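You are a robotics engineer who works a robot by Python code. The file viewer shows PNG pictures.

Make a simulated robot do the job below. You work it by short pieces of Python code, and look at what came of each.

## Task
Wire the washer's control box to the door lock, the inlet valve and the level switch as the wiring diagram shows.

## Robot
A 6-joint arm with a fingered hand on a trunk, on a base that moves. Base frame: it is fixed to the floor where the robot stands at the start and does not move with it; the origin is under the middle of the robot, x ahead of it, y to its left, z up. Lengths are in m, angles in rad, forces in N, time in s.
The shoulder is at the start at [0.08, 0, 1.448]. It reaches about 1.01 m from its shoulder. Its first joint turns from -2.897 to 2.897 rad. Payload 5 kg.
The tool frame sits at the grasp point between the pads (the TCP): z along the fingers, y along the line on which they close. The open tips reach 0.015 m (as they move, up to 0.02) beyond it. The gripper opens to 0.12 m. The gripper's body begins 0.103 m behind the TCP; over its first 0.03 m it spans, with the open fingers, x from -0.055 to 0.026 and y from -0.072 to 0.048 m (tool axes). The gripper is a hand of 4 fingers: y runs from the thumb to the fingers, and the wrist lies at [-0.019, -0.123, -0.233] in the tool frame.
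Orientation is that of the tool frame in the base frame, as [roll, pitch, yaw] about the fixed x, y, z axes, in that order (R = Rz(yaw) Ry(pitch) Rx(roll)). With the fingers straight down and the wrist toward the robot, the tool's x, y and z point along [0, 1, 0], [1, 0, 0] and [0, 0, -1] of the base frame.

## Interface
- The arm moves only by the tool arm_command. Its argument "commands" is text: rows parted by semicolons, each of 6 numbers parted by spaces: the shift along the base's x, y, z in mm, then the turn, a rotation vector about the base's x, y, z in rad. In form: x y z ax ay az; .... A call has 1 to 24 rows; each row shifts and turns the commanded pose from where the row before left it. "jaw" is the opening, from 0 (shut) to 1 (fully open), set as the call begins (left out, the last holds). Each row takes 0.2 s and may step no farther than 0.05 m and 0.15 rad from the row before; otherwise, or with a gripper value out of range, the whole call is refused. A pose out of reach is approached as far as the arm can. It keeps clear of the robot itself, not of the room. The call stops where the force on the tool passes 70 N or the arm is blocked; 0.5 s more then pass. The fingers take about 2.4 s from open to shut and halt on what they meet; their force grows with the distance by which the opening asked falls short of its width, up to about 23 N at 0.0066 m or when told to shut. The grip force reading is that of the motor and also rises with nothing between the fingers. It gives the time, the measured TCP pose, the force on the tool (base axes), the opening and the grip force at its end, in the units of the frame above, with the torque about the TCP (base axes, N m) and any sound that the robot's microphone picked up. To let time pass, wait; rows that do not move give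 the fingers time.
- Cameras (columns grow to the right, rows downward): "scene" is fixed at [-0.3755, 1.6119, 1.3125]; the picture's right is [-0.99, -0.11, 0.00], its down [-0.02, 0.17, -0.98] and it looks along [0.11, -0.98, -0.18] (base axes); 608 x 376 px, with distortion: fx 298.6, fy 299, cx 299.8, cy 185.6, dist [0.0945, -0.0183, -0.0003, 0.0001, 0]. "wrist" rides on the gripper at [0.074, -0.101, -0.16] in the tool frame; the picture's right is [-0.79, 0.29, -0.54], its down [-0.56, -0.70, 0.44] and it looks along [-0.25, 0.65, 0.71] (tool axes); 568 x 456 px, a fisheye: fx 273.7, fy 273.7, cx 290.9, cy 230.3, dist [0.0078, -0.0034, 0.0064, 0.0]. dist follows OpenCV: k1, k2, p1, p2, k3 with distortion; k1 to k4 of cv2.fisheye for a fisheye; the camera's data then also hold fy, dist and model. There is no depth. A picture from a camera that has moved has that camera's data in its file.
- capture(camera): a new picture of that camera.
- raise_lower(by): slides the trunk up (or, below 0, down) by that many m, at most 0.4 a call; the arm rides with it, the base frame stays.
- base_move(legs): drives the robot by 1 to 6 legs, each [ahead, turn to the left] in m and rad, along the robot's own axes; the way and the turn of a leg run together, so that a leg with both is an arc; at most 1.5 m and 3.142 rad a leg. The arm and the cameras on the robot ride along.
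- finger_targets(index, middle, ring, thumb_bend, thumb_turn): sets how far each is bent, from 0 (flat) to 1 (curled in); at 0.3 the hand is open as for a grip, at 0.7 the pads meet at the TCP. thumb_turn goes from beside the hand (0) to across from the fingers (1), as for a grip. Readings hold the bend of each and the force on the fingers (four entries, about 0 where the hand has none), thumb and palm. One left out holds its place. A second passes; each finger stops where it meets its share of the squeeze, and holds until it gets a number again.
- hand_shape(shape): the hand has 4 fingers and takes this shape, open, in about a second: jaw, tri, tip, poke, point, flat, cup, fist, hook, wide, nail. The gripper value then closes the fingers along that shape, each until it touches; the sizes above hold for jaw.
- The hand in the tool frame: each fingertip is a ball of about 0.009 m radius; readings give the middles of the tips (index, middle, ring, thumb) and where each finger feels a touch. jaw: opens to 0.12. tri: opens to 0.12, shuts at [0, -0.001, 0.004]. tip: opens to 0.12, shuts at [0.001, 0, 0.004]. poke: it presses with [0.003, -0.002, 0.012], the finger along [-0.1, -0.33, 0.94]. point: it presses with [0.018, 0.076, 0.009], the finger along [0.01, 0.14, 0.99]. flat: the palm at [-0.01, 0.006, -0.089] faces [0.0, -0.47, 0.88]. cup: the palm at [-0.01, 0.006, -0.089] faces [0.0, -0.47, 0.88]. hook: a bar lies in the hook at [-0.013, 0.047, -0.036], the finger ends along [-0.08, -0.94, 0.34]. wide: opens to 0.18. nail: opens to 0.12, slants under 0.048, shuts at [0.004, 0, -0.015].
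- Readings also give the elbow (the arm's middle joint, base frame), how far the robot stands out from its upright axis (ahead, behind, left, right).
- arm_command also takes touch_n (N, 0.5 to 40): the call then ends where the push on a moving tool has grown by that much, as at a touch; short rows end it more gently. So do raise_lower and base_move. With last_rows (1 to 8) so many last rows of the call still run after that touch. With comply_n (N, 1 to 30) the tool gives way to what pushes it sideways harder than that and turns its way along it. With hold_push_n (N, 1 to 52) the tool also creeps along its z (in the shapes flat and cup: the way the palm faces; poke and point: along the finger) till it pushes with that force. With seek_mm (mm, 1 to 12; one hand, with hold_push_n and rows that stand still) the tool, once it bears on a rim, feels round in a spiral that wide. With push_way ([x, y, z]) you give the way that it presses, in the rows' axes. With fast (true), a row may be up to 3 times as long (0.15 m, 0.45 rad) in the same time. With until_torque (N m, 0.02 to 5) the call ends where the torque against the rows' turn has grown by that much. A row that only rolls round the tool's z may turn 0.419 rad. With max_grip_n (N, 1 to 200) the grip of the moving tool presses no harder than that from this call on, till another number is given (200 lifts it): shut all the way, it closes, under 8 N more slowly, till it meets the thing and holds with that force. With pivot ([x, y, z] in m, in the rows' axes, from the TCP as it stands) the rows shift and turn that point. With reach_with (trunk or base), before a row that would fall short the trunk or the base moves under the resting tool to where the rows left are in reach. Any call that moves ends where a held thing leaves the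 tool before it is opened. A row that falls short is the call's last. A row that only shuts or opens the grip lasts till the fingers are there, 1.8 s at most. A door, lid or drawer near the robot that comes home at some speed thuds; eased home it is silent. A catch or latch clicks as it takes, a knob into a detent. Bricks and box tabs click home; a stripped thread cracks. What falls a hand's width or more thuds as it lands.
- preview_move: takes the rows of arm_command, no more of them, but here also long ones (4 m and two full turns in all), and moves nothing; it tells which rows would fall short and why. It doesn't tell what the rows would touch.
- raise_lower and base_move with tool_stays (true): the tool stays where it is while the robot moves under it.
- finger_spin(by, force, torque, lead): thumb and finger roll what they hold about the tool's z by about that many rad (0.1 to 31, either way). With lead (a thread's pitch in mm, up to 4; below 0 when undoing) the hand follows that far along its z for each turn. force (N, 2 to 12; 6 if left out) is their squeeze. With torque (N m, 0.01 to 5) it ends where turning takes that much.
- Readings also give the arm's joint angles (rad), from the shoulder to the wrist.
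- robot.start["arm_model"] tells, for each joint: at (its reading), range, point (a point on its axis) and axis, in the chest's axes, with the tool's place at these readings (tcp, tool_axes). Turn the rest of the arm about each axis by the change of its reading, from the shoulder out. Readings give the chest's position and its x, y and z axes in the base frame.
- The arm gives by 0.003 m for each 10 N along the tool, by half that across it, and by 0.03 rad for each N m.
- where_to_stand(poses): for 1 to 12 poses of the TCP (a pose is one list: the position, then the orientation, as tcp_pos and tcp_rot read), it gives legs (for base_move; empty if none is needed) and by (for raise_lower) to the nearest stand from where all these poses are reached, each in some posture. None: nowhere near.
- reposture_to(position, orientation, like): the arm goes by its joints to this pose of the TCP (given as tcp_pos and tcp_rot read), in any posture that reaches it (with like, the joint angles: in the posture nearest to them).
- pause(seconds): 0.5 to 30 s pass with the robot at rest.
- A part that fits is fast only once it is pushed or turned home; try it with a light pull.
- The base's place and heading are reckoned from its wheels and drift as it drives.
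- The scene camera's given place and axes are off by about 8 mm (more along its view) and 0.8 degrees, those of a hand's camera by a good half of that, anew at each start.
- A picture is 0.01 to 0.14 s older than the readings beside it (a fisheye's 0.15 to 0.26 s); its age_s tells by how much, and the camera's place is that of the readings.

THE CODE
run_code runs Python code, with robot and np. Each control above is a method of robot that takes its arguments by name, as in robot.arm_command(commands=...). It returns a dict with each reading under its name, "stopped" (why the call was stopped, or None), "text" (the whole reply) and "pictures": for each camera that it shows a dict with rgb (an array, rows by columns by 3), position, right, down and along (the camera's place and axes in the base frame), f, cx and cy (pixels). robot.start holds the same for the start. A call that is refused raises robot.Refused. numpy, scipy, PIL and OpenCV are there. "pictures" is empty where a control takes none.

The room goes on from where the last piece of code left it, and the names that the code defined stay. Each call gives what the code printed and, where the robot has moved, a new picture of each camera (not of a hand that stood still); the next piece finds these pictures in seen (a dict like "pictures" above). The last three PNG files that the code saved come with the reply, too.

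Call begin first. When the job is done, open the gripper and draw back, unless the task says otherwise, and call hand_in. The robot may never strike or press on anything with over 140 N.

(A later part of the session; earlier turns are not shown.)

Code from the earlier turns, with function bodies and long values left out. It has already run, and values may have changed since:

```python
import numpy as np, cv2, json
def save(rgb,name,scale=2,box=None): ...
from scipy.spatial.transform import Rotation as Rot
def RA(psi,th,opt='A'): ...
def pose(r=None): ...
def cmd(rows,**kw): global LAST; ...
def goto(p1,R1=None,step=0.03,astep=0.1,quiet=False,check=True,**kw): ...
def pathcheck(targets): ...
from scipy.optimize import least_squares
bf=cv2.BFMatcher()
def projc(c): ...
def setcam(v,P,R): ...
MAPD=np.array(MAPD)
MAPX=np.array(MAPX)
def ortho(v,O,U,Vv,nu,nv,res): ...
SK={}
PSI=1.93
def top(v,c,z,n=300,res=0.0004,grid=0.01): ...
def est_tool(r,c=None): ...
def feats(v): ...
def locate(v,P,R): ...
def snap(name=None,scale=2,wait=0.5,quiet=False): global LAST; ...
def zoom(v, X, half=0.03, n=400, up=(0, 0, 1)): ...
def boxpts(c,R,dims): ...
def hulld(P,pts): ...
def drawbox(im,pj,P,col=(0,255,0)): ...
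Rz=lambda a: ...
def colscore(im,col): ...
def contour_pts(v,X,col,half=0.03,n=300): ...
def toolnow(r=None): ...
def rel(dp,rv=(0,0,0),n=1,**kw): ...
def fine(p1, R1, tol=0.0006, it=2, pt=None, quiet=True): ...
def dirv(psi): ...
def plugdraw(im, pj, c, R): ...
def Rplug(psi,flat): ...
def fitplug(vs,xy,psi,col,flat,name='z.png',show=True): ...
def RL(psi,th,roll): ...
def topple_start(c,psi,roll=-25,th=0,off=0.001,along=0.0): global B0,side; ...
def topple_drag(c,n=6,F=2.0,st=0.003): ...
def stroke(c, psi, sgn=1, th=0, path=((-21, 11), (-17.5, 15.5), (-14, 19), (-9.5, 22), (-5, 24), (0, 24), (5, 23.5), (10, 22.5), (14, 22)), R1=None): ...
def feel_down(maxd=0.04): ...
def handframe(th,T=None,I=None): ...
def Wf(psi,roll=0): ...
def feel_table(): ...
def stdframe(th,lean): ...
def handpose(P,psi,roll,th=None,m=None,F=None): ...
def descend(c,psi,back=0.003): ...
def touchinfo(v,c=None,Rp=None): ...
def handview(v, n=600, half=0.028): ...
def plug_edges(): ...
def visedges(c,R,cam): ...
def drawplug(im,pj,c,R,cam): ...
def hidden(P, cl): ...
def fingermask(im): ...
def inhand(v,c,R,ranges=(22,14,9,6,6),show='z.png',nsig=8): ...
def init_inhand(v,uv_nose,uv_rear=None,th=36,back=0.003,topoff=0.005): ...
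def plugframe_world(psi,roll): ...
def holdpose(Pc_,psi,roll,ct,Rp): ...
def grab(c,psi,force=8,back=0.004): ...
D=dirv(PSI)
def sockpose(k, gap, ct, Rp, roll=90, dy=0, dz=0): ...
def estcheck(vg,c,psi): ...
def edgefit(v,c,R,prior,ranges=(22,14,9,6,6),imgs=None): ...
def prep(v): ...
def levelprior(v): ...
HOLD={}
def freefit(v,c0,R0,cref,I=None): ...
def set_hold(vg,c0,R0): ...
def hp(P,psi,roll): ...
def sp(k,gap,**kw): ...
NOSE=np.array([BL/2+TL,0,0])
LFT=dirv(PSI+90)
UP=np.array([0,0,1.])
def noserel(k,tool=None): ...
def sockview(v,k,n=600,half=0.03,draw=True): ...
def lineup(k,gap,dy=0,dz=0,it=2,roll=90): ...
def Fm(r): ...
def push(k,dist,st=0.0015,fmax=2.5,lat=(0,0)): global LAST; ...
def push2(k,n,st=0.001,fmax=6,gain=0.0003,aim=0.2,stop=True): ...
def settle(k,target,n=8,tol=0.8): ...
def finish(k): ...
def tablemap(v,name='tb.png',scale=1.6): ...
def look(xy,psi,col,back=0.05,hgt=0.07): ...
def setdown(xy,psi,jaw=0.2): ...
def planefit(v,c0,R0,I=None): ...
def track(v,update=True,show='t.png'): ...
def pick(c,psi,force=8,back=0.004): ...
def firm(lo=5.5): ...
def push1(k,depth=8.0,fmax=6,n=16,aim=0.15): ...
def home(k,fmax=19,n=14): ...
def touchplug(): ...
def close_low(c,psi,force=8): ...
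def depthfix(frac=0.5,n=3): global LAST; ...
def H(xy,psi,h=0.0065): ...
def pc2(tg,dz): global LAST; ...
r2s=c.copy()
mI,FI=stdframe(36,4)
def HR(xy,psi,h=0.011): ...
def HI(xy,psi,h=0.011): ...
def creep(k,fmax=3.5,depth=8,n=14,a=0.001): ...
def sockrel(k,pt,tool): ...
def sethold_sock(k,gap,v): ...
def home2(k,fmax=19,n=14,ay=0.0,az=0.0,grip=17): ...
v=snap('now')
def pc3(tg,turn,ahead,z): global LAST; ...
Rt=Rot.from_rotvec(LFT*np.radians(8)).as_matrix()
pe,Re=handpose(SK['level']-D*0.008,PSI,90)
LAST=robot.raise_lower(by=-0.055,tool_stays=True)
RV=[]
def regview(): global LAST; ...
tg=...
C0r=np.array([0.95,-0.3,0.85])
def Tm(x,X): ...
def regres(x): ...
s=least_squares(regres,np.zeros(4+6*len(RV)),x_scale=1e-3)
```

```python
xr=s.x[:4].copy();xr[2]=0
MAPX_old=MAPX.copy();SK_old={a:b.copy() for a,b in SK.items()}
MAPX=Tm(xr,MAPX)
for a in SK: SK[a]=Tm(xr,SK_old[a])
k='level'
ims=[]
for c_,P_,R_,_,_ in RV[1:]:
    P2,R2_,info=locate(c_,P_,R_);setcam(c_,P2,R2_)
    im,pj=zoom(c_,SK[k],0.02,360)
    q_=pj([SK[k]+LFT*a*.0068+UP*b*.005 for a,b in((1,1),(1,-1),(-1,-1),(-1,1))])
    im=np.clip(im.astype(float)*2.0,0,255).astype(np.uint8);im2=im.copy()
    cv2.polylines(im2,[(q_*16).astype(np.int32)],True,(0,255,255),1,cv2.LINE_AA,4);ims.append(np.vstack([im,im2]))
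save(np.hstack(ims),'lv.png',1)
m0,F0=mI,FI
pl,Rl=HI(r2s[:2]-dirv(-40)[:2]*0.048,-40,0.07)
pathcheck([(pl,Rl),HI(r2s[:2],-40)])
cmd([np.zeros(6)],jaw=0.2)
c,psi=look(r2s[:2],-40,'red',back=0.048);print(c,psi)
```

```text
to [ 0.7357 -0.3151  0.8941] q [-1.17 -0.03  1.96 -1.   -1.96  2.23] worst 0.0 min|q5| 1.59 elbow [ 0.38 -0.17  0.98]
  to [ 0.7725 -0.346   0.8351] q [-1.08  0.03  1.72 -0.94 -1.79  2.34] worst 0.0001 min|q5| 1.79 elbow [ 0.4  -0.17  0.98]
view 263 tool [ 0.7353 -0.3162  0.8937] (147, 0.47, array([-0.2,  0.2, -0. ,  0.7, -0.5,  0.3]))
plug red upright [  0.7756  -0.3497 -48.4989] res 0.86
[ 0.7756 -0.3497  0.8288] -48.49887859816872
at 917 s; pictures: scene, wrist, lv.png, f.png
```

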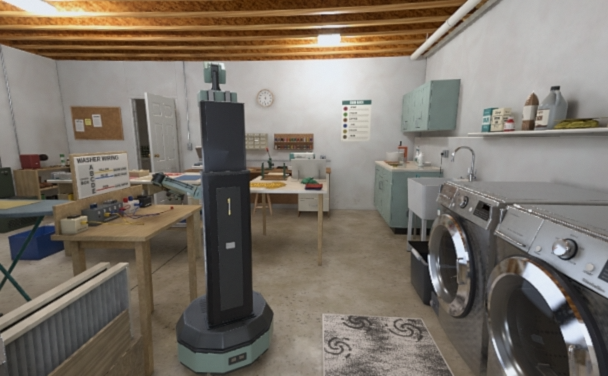

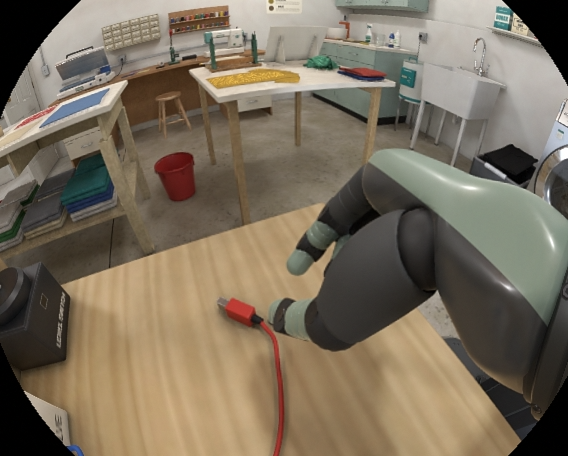

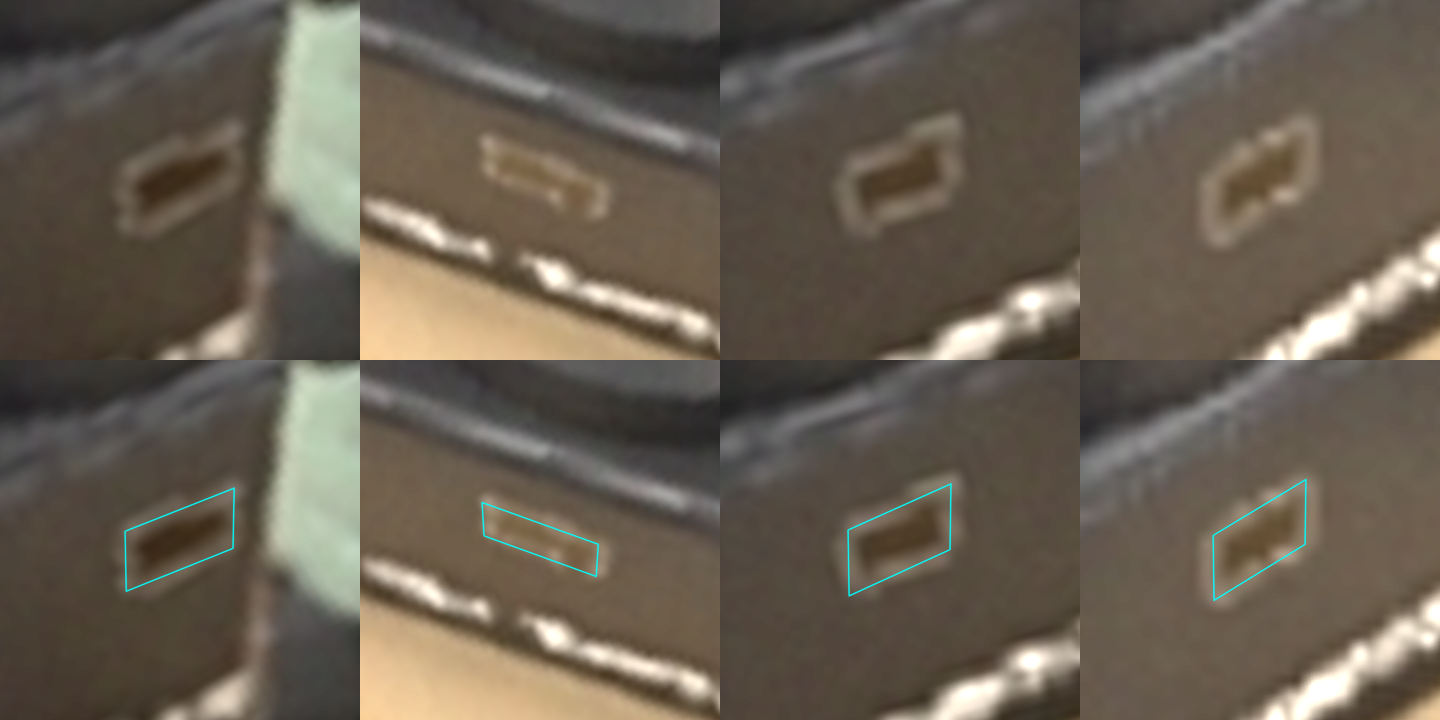

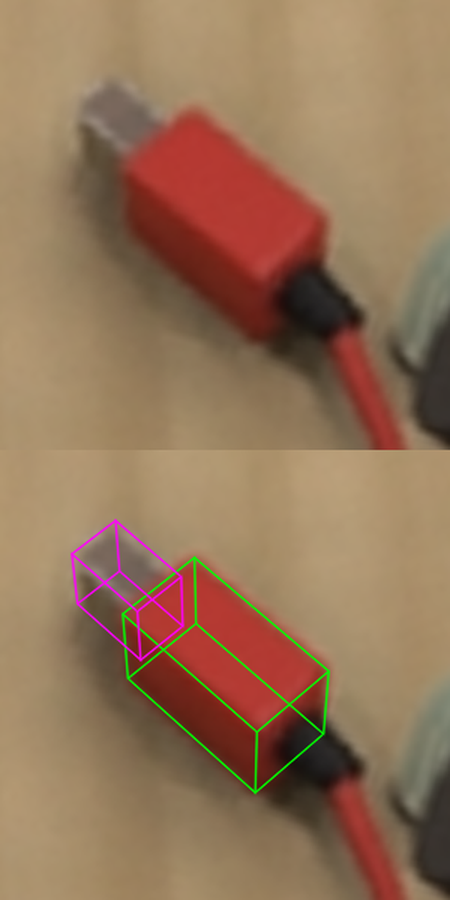

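```python
tg=[HI(c[:2],psi,0.04),HI(c[:2],psi),HI(c[:2],psi,0.04)]
pathcheck(tg);pc2(tg,0.04)
```

```text
to [ 0.7739 -0.3474  0.8641] q [-1.07  0.11  1.71 -0.97 -1.94  2.36] worst 0.0001 min|q5| 1.94 elbow [ 0.44 -0.17  0.99]
  to [ 0.7739 -0.3474  0.8351] q [-1.07  0.1   1.63 -0.94 -1.89  2.44] worst 0.0 min|q5| 1.89 elbow [ 0.43 -0.17  0.99]
  to [ 0.7739 -0.3474  0.8641] q [-1.07  0.11  1.71 -0.97 -1.94  2.36] worst 0.0 min|q5| 1.9 elbow [ 0.44 -0.17  0.99]
  to [ 0.7362 -0.3158  0.8943] q [-1.17 -0.05  1.86 -0.96 -1.9   2.34] worst 0.0 min|q5| 1.9 elbow [ 0.37 -0.17  1.02]
  to [ 0.7739 -0.3474  0.8641] q [-1.07  0.1   1.6  -0.93 -1.88  2.46] worst 0.0001 min|q5| 1.88 elbow [ 0.43 -0.17  1.03]
  to [ 0.7739 -0.3474  0.8351] q [-1.07  0.1   1.51 -0.91 -1.82  2.53] worst 0.0 min|q5| 1.82 elbow [ 0.43 -0.17  1.03]
  to [ 0.7739 -0.3474  0.8641] q [-1.07  0.1   1.6  -0.93 -1.88  2.46] worst 0.0 min|q5| 1.83 elbow [ 0.43 -0.17  1.03]
at 917 s; pictures: none, as the robot has not moved
```

```python
pick(c,psi,back=0.005)
depthfix()
```

```text
fine: view 265 err mm [ 0.   0.1 -1.2] ang [-0.     0.005  0.003]
fine: view 267 err mm [ 0.5 -2.2  0.2] ang [ 0.001 -0.003  0.003]
felt 6 [0.0, 0.0, 0.1, 0.1, 1.9, 0.1] [0.08, 0.3, 2.12] [None, None, None, [-0.0072, -0.0244, 0.0141]] ball heights idx,thumb [14.6 12.2]
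close-up fit [ 0.7755 -0.3493  0.829 ] -45.38291518007872 0.9781272110203242
pressed 0 [0.5, 0.1, 0.1, 0.0, 1.6, 0.0] [-0.4  0.1  0.7]
gap 0.0084 gf 5.4 ff [5.1, 0.1, 0.0, 0.1, 5.9, 0.0] F [-0.1, 0.26, 1.35] tips [0.0027, 0.0147, 0.0052] [0.0008, -0.0137, 0.0041]
   touch 0 [0.0018, 0.0082, 0.0045] height 14.0 ball 14.4
   touch 3 [0.0, -0.0072, 0.0045] height 11.8 ball 12.2
hold c [ 2.9  0.2 12. ] d [ 0.811 -0.071  0.581] n [0.015 0.995 0.099] grip at [-6.  -0.5 -4.9] bias [ 1.5 -1.8  0.9] res 1.0 1.0
track: nose moved (plug axes) [-0.3 -0.9  0.6] turn deg [-0.4 -1.3 -1.9] res 1.1 171 tips [0.0015, 0.0135, 0.0049] [0.0, -0.0143, 0.003] ff 7.2
touches in plug frame [array([-6.3,  7.6, -6.2]), array([-5.7, -7.3, -5.1])] [7.2, 0.1, 0.0, 0.1, 7.4, 0.0]
depth fix mm 0.0 [ 0.1 -0.3  0.2]
at 934 s; pictures: scene, wrist, z.png, i.png, t.png
```

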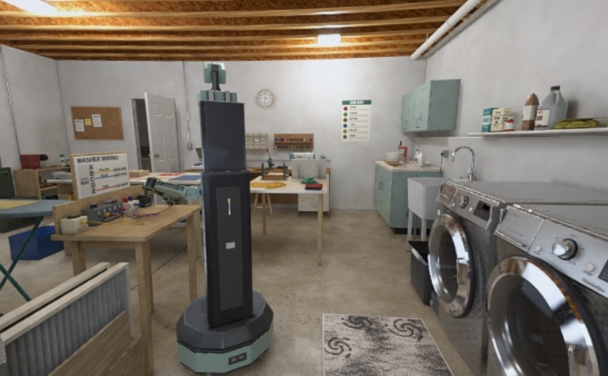

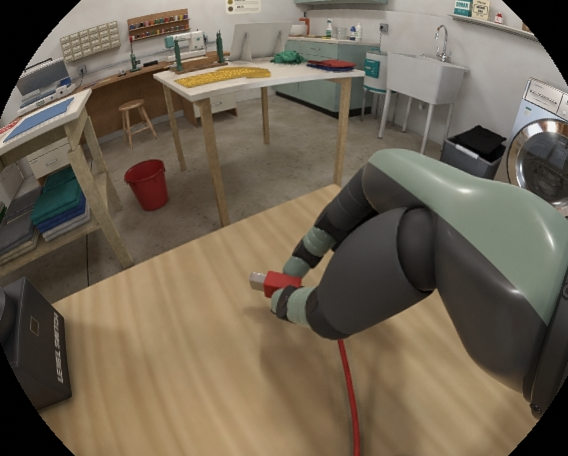

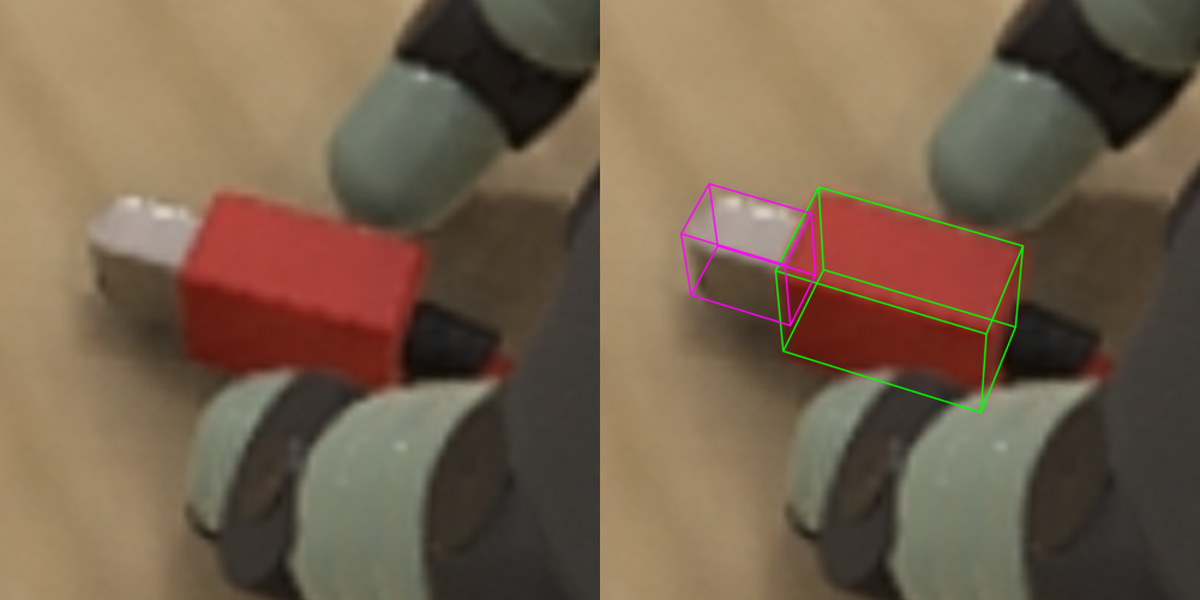

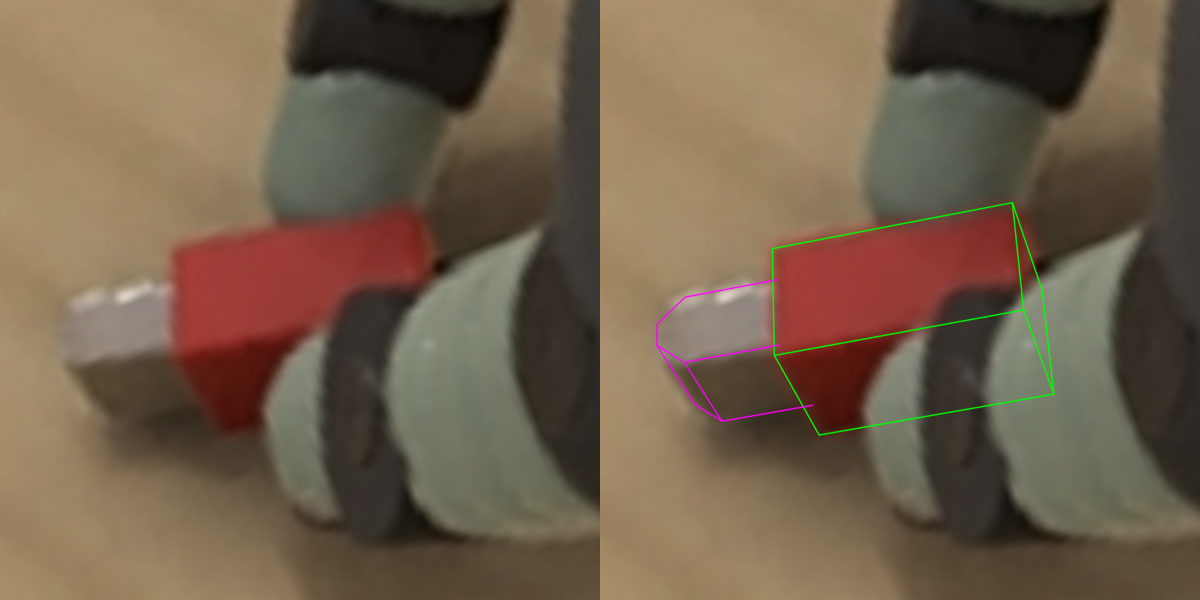

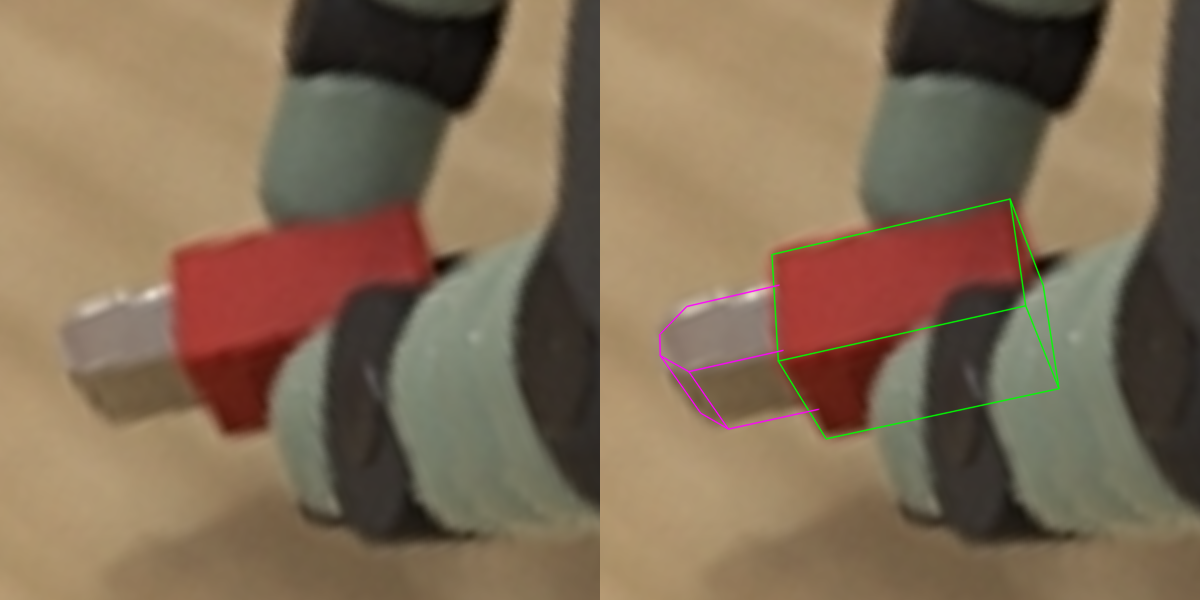

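```python
k='level'
tg=[hp((0.80,-0.36,0.88),-22,5),hp((0.86,-0.385,0.90),2,55),sp(k,0.04,dz=0.03),sp(k,0.025,dz=0.014)]
pathcheck(tg+[sp(k,-0.018)])
for p_,R_ in tg:
    goto(p_,R_,quiet=True,step=0.015,astep=0.07)
    print(LAST['finger forces'],LAST['force'])
v=snap();track(v,update=False);touchplug()
I=prep(v);c2,R2,T2,e2=freefit(v,HOLD['c'],HOLD['R'],HOLD['anchor'],I)
Rf=R2@HOLD['bR'];cf=c2+R2@HOLD['bc']
print('free: turn',np.degrees(Rot.from_matrix(HOLD['R0'].T@Rf).as_rotvec()).round(1),'nose',(HOLD['R0'].T@(cf+Rf@NOSE-HOLD['c0']-HOLD['R0']@NOSE)*1000).round(1),e2)
```

```text
to [ 0.7918 -0.3556  0.888 ] q [-0.99 -0.03  1.97 -0.84 -1.66  2.07] worst 0.0 min|q5| 1.66 elbow [ 0.38 -0.17  0.98]
  to [ 0.851  -0.3908  0.9059] q [-0.35  0.23  1.82  0.35 -1.76  1.53] worst 0.0 min|q5| 1.63 elbow [ 0.46 -0.25  1.  ]
  to [ 0.9025 -0.407   0.9018] q [-0.23  0.53  1.15  0.82 -1.79  1.57] worst 0.0 min|q5| 1.77 elbow [ 0.52 -0.34  1.05]
  to [ 0.9175 -0.4065  0.8858] q [-0.25  0.56  1.04  0.81 -1.73  1.53] worst 0.0 min|q5| 1.73 elbow [ 0.53 -0.34  1.06]
  to [ 0.9605 -0.4051  0.8718] q [-0.3   0.68  0.78  0.8  -1.59  1.46] worst 0.0001 min|q5| 1.59 elbow [ 0.57 -0.36  1.1 ]
[7.3, 0.0, 0.0, 0.1, 7.2, 0.1] [-0.6, -0.4, 1.2]
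[7.3, 0.0, 0.0, 0.0, 7.1, 0.0] [-0.3, -0.3, 0.3]
[7.2, 0.0, 0.1, 0.0, 7.0, 0.0] [0.1, 0.1, 0.4]
[7.2, 0.0, 0.1, 0.1, 7.1, 0.0] [0.1, 0.4, -0.4]
view 271 tool [ 0.919  -0.4064  0.8852] (32, 0.93, array([ 0.1,  0. ,  0.4,  1.5, -1.1,  0.4]))
track: nose moved (plug axes) [-0.1  0.5 -0.3] turn deg [0.2 0.8 1.1] res 1.8 159 tips [0.0014, 0.0145, 0.0055] [0.0006, -0.0132, 0.0034] ff 7.2
touches in plug frame [array([-5.6,  7.3, -5.6]), array([-5.6, -7.5, -5.1])] [7.2, 0.0, 0.1, 0.0, 7.2, 0.0]
free: turn [ 7.3 -0.8  1.7] nose [-0.2  0.4  0.3] 1.4159033574343098
at 942 s; pictures: scene, wrist, t.png
```

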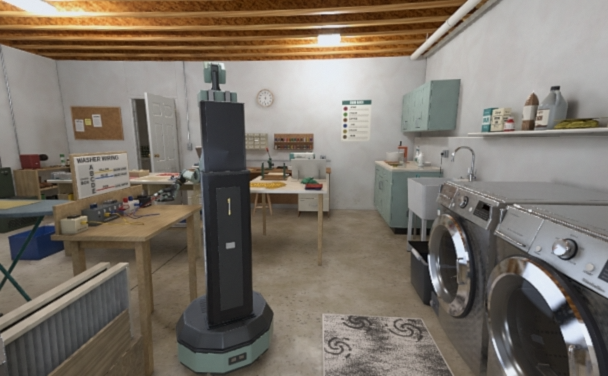

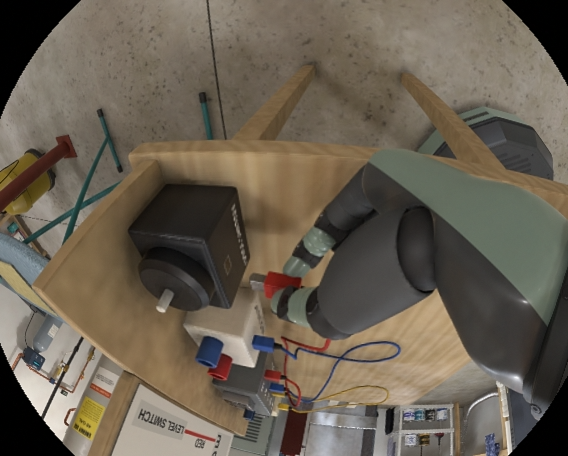

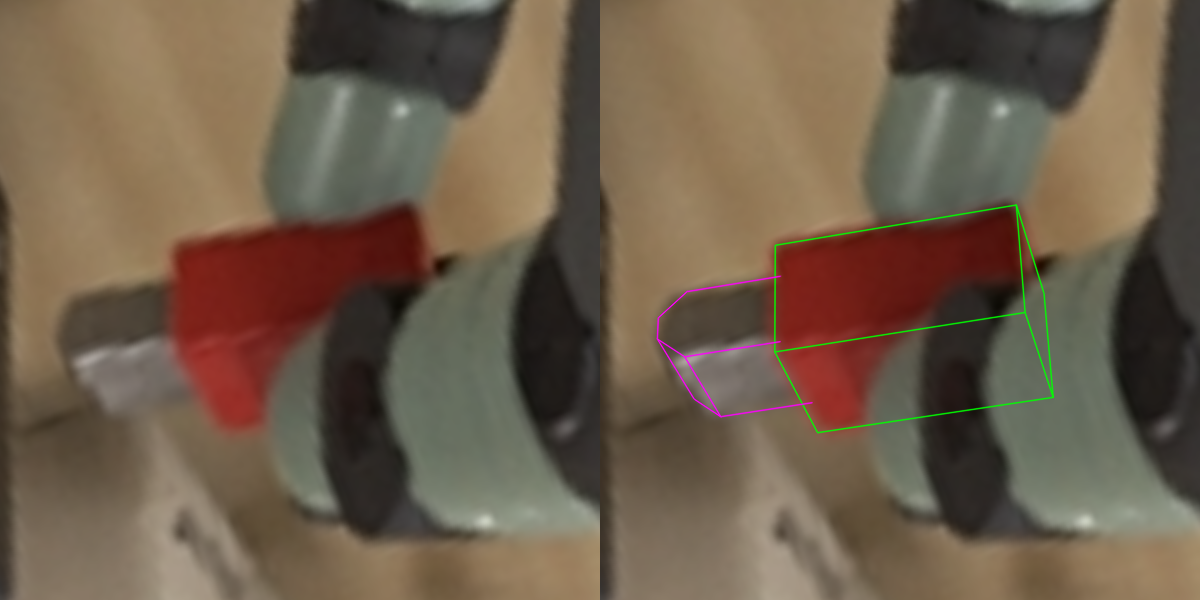

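```python
track(v,update=True,show=None)
HOLD['R']=HOLD['R']@Rot.from_rotvec([np.radians(1.5),0,0]).as_matrix();HOLD.update(c0=HOLD['c'],R0=HOLD['R'])
v=lineup(k,0.005);track(v,update=False)
a,b=sockview(v,k);save(np.clip(np.hstack([a,b])*1.6,0,255).astype(np.uint8),'z.png',1.2)
```

```text
track: nose moved (plug axes) [-0.1  0.5 -0.3] turn deg [0.2 0.8 1.1] res 1.8 159 tips [0.0014, 0.0145, 0.0055] [0.0006, -0.0132, 0.0034] ff 7.2
fine: view 274 err mm [ 0.8 -0.9  0.8] ang [-0.002  0.002  0.005]
nose rel [-5.8  0.7 -0.7] [-6.1  0.6 -0.6] [-0.04, -0.07, -0.51]
track: nose moved (plug axes) [ 0.4  0.3 -0.3] turn deg [0.2 0.5 0.7] res 1.8 146 tips [0.0014, 0.0145, 0.0055] [0.0006, -0.0132, 0.0034] ff 7.1
at 946 s; pictures: scene, wrist, t.png, z.png
```

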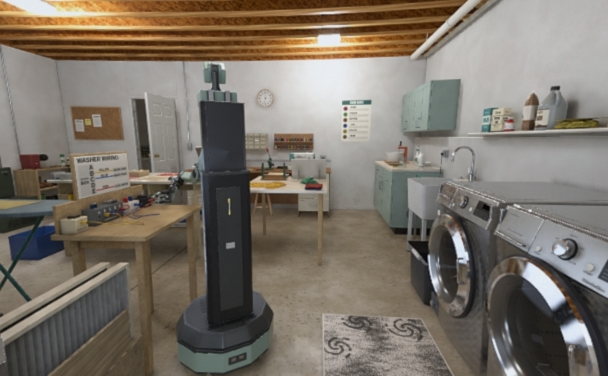

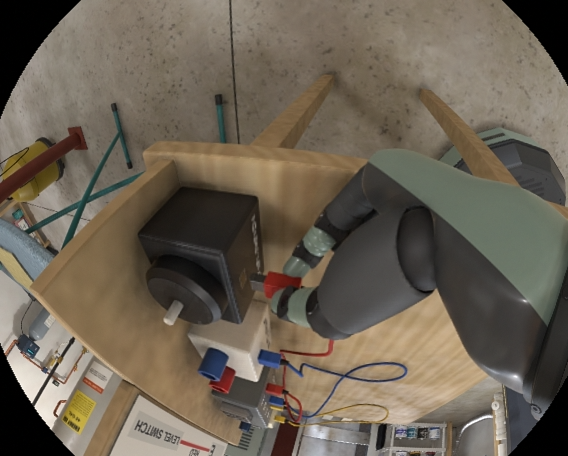

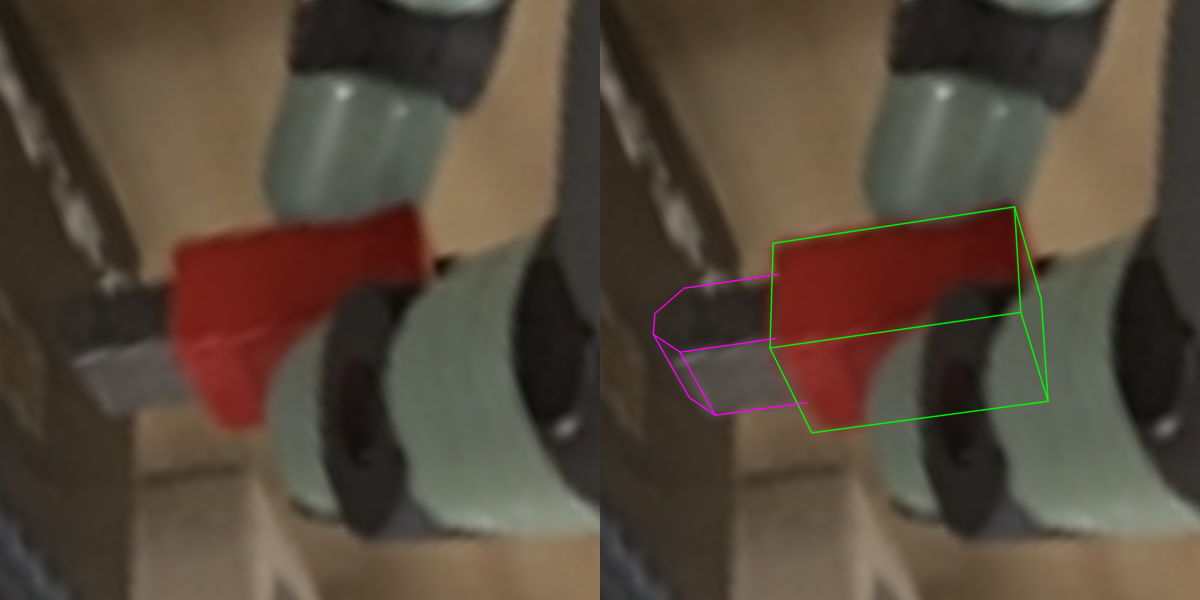

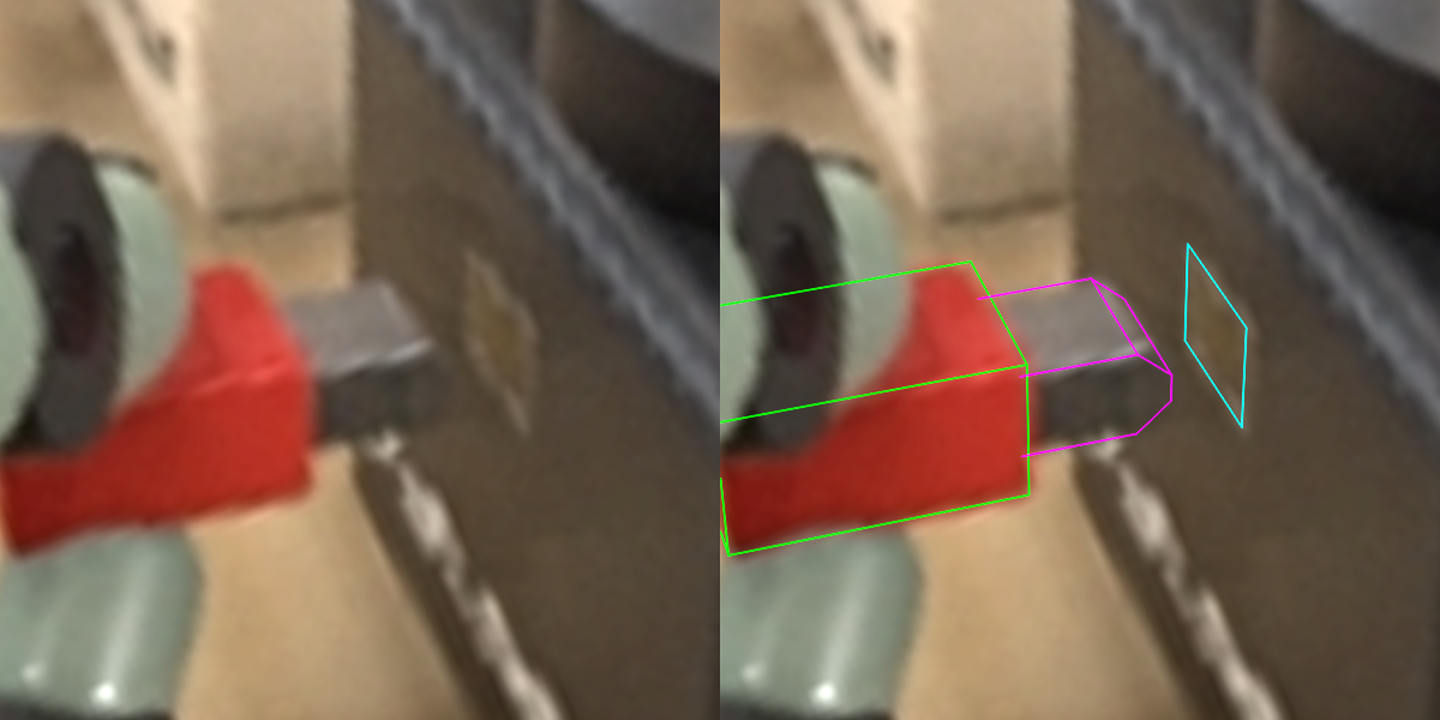

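```python
rel(-LFT*0.0008+UP*0.0005,n=1)
v=creep(k,fmax=4.5,depth=8,n=16)
```

```text
[-5.9 -0.4 -0.1] F [ 0.2 -0.4 -0.2] T [0.05, 0.01, -0.01] 7.1 [] None
[-5.8 -0.5  0. ] F [-0.3 -0.1 -0.2] T [-0.03, 0.02, 0.01] 7.5 [] None
[-3.5 -0.6  0.3] F [ 0.1 -0.1 -0.2] T [0.02, 0.0, 0.03] 7.5 [] None
[-2.3 -1.3 -0.1] F [ 0.4 -0.3 -0.3] T [0.01, -0.01, -0.02] 7.4 [] None
[-0.9  0.1  0.2] F [-0.   0.1 -0.1] T [-0.02, -0.04, -0.02] 7.1 [] None
[-1.  -0.3  0.3] F [-0.1 -0.2 -0.4] T [0.04, -0.01, 0.0] 7.2 [] None
[ 0.9 -0.2  0.1] F [-0.  -0.4 -0. ] T [-0.01, 0.05, 0.0] 7.3 [] None
[ 1.7 -0.8  0.3] F [-0.  -0.1  0.1] T [0.02, -0.04, 0.01] 7.0 [] None
[ 2.9 -0.3  0.7] F [-0.9 -0.4 -0. ] T [0.04, 0.01, 0.02] 7.1 [] None
[ 3.  -0.8  0.4] F [-1.5 -0.2  0.4] T [0.03, -0.01, 0.02] 7.2 [] None
[ 4.5 -1.4  0. ] F [-3.1 -0.5  0.1] T [0.01, 0.01, 0.0] 7.5 [] None
[ 5.1 -1.5 -0.1] F [-3.6 -0.7  0.2] T [0.0, -0.01, 0.01] 7.6 [] None
[ 5.3 -1.4 -0.3] F [-4.4 -0.6  0.1] T [0.01, 0.0, 0.03] 7.3 [] None
[ 6.  -2.3 -0.1] F [-5.5 -1.3 -0.2] T [0.02, 0.03, 0.05] 7.6 [] None
vision [ 6.1 -2.3 -0.7]
at 960 s; pictures: scene, wrist, z.png
```

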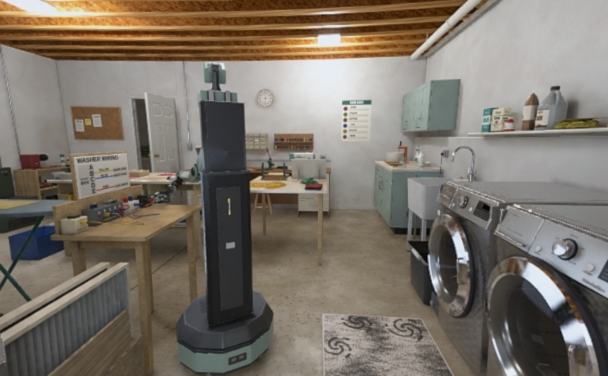

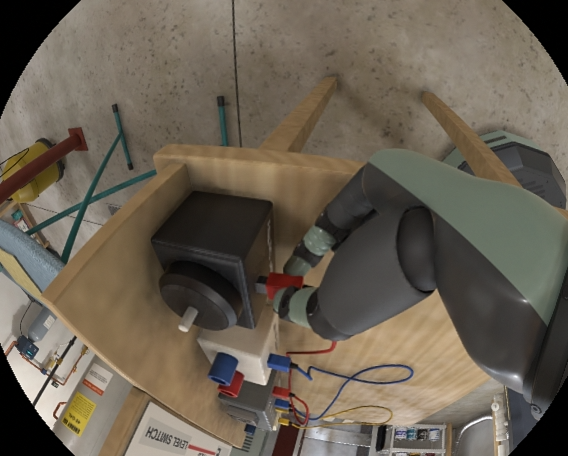

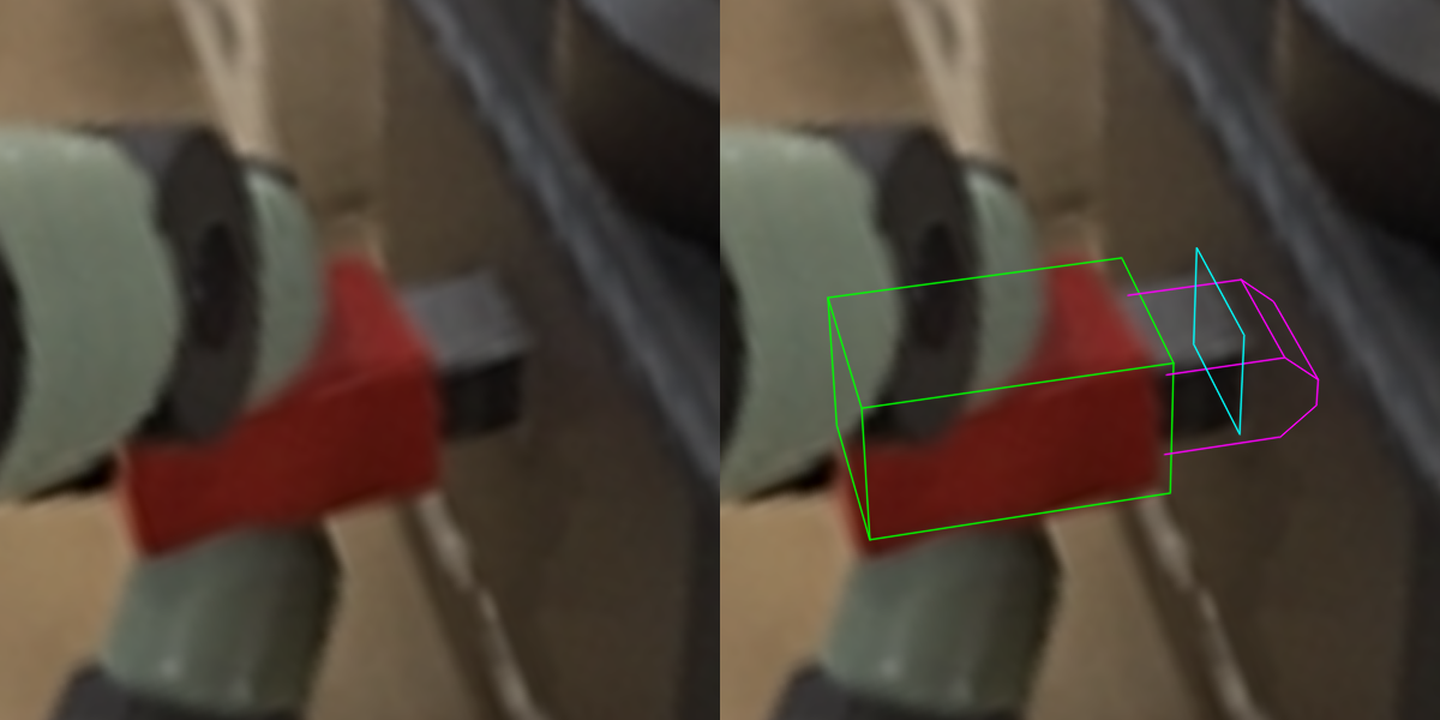

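```python
r=cmd([np.zeros(6)]*3,jaw=0.0,max_grip_n=12);print(Fm(r).round(1),r['finger forces'])
for i in range(2):
    r=cmd([np.r_[LFT*0.8+UP*0.4,0,0,0]]+[np.zeros(6)]*3);print(noserel(k).round(1),Fm(r).round(1))
v=creep(k,fmax=7.2,depth=9.5,n=6)
```

```text
[-5.4 -1.3 -0. ] [11.2, 0.0, 0.0, 0.0, 11.8, 0.0]
[ 6.2 -1.2  0.2] [-5.8 -1.9 -0.1]
[6.9 0.  1.6] [-3.6 -1.4 -0.3]
[ 7.2 -0.3  1.3] F [-4.1 -1.1  0.4] T [0.02, 0.01, -0.01] 11.0 [] None
[7.7 0.7 0.7] F [-5.1 -1.2  0.4] T [0.01, 0.03, 0.01] 11.3 [] None
[ 8.  -0.5  1.3] F [-6.5 -1.7  0.6] T [0.04, -0.05, 0.01] 11.2 [] None
[9.  0.9 0.5] F [-8.  -2.  -0.4] T [-0.04, 0.05, 0.04] 11.7 [] None
vision [9.1 0.5 0.4]
at 966 s; pictures: scene, wrist, z.png
```

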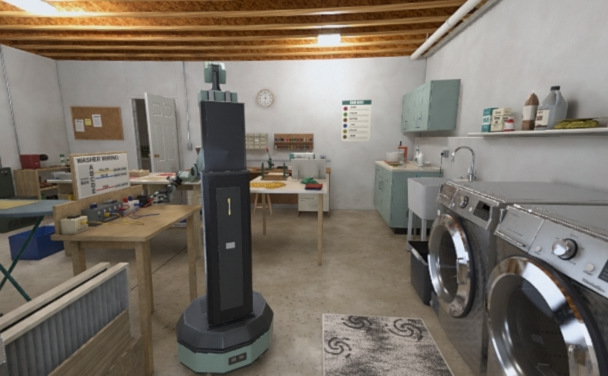

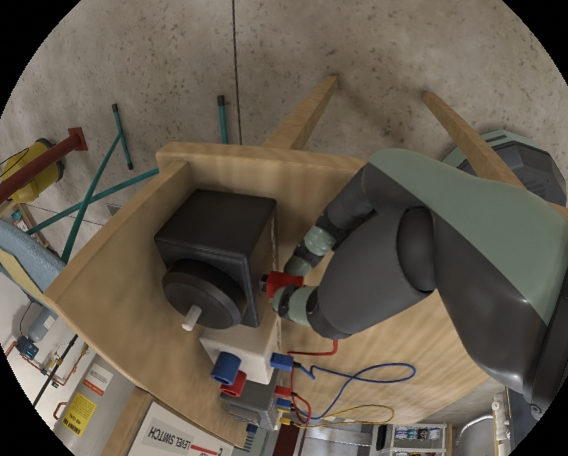

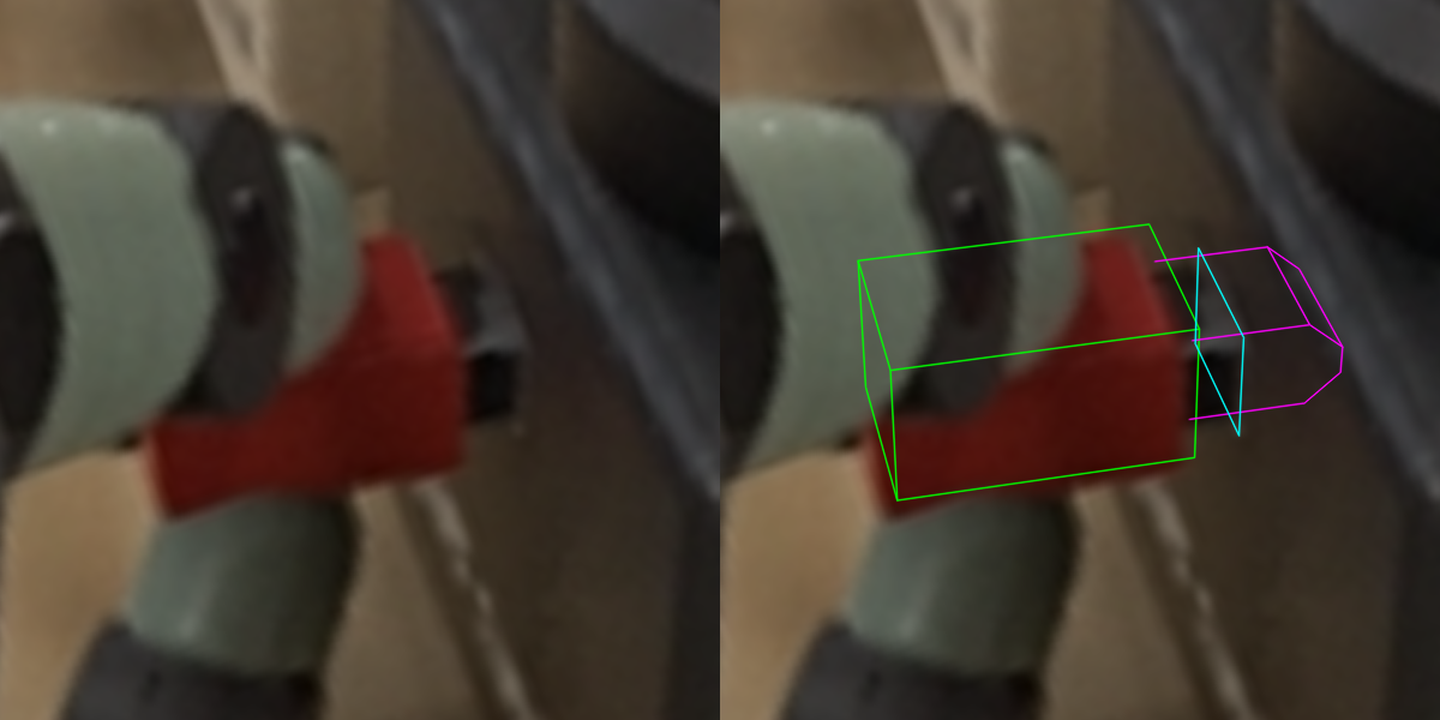

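```python
settle(k,-1.5,n=6)
r=cmd([np.zeros(6)]*3,jaw=0.17);print(r['finger forces'],Fm(r).round(1))
v=snap(quiet=True);B_=[sockrel(k,LAST['fingertips'][i],v['tool']) for i in (0,3)];print('balls',B_)
p,R=v['tool'];w=R@np.array([0,-1.,0]);ang=np.arctan2(w@D,w[2]);rollang=np.arctan2(w@LFT,w[2]);print('tilt deg',np.degrees([ang,rollang]).round(1))
a,b=sockview(v,k,draw=False);save(np.clip(np.hstack([a,b])*1.6,0,255).astype(np.uint8),'z.png',1.2)
```

```text
[ 8.4 -0.1  1.1] F [-3.8 -1.6 -0.8] [] None
   [8.2 0.2 0.8] F [-2.9 -0.4  0.6] [] None
   [8.2 0.1 0.7] F [-2.7 -0.8  0.3] [] None
   [ 7.8 -0.3  0.6] F [-1.1 -0.4  0.6] [] None
[0.0, 0.0, 0.0, 0.0, 0.0, 0.0] [-0.1 -0.1  0.1]
balls [array([-22.4,  -7.4, -17.7]), array([-22.7,  -2.4,  22.2])]
tilt deg [2.9 6.1]
at 972 s; pictures: scene, wrist, z.png
```

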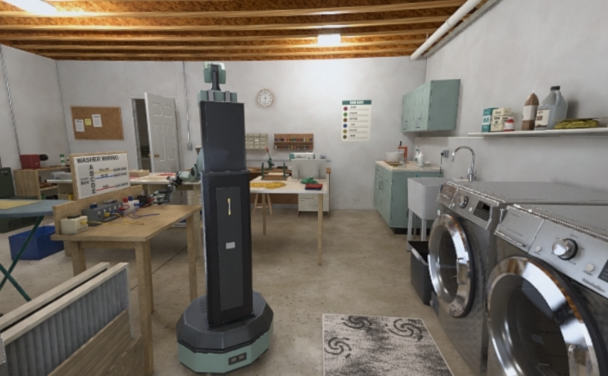

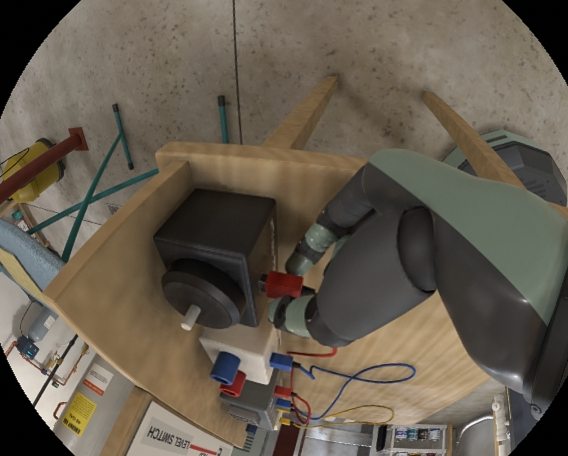

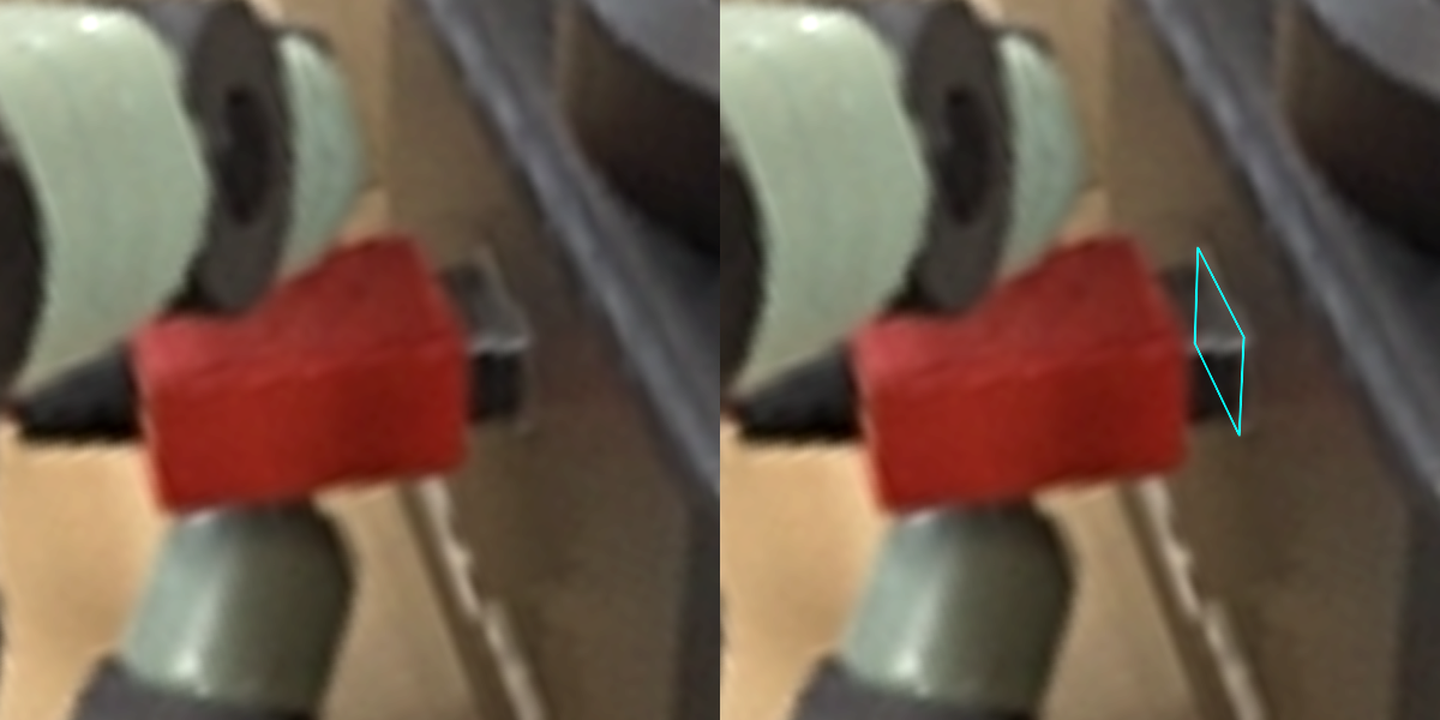

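```python
rv=LFT*np.radians(8.0-2.9)+D*np.radians(6.1-3.5)
Rn=Rot.from_rotvec(rv).as_matrix()@R;w=Rn@np.array([0,-1.,0]);print('new tilt',np.degrees([np.arctan2(w@D,w[2]),np.arctan2(w@LFT,w[2])]).round(1))
tgt=SK[k]-D*0.0222+LFT*0.0+UP*0.0
pn=tgt-Rn@m0;print('move',((pn-p)*1000).round(1))
pathcheck([(pn,Rn),(pn+D*0.014,Rn)])
r=rel(pn-p,rv,n=6,touch_n=3);print(r['stopped'],r['finger forces'])
v=fine(tgt,Rn,pt=m0,it=1,tol=0.001)
print('balls',[sockrel(k,LAST['fingertips'][i],v['tool']) for i in (0,3)],LAST['finger forces'],Fm(LAST).round(1))
a,b=sockview(v,k,draw=False);save(np.clip(np.hstack([a,b])*1.6,0,255).astype(np.uint8),'y.png',1.0)
r=cmd([np.zeros(6)]*5,jaw=0.0,max_grip_n=8);print(r['finger forces'],Fm(r).round(1),r['fingertips'])
v=snap(quiet=True);print('touch',[sockrel(k,LAST['touch'][i],v['tool']) for i in (0,3)],LAST['finger forces'])
sethold_sock(k,0.0045,v)
r=cmd([np.zeros(6)]*3,jaw=0.0,max_grip_n=11);print(r['finger forces'],Fm(r).round(1),r['fingertips'])
v=creep(k,fmax=6.5,depth=12,n=6)
print(LAST['fingertips'],LAST['finger forces'])
```

```text
new tilt [8.  3.6]
move [ 0.9  4.8 -1.6]
  to [ 0.9521 -0.4006  0.8707] q [-0.3   0.69  0.77  0.78 -1.64  1.46] worst 0.0 min|q5| 1.61 elbow [ 0.57 -0.36  1.1 ]
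  to [ 0.9661 -0.4001  0.8707] q [-0.31  0.74  0.68  0.78 -1.6   1.44] worst 0.0 min|q5| 1.6 elbow [ 0.59 -0.36  1.11]
None [0.0, 0.0, 0.0, 0.0, 0.1, 0.1]
fine: view 278 err mm [ 0.1 -0.7 -0.4] ang [0.001 0.001 0.003]
balls [array([-23.1,  -1. , -19.1]), array([-19.9,   2.2,  20.8])] [0.1, 0.0, 0.1, 0.0, 0.1, 0.0] [-0.2 -0.  -0.2]
[7.4, 0.1, 0.0, 0.0, 6.7, 0.1] [-0.  -0.1  0. ] [[0.0018, 0.013, 0.0048], [-0.0108, -0.0045, -0.0688], [-0.0331, -0.006, -0.0768], [0.0003, -0.0154, 0.0026]]
touch [array([-22.8,  -0.4,  -7.8]), array([-21. ,   0.7,   6.5])] [7.4, 0.0, 0.0, 0.0, 6.7, 0.0]
[10.5, 0.1, 0.1, 0.0, 10.1, 0.0] [ 0.5 -0.1 -0.2] [[0.0018, 0.013, 0.0048], [-0.0107, -0.003, -0.0687], [-0.0326, -0.0051, -0.0786], [0.0, -0.0148, 0.0025]]
[ 8.1 -0.2  0.3] F [-0.6  0.4 -0.2] T [0.01, 0.01, -0.02] 10.1 [] None
[ 8.4 -0.5 -0.1] F [-1.8 -0.1  0.4] T [0.04, -0.03, 0.0] 10.4 [] None
[ 9.8 -0.6  1.2] F [-4.1 -0.6  0.2] T [0.0, 0.01, 0.01] 10.9 [] None
[11.1 -0.6  0.7] F [-6.6 -0.3  0.1] T [0.01, 0.04, -0.03] 10.6 [] None
vision [10.7 -0.6  0. ]
[[0.0018, 0.0133, 0.0053], [-0.0107, -0.003, -0.0687], [-0.0326, -0.0051, -0.0786], [-0.0021, -0.014, 0.0024]] [10.6, 0.0, 0.0, 0.1, 10.2, 0.1]
at 982 s; pictures: scene, wrist, y.png, z.png
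```

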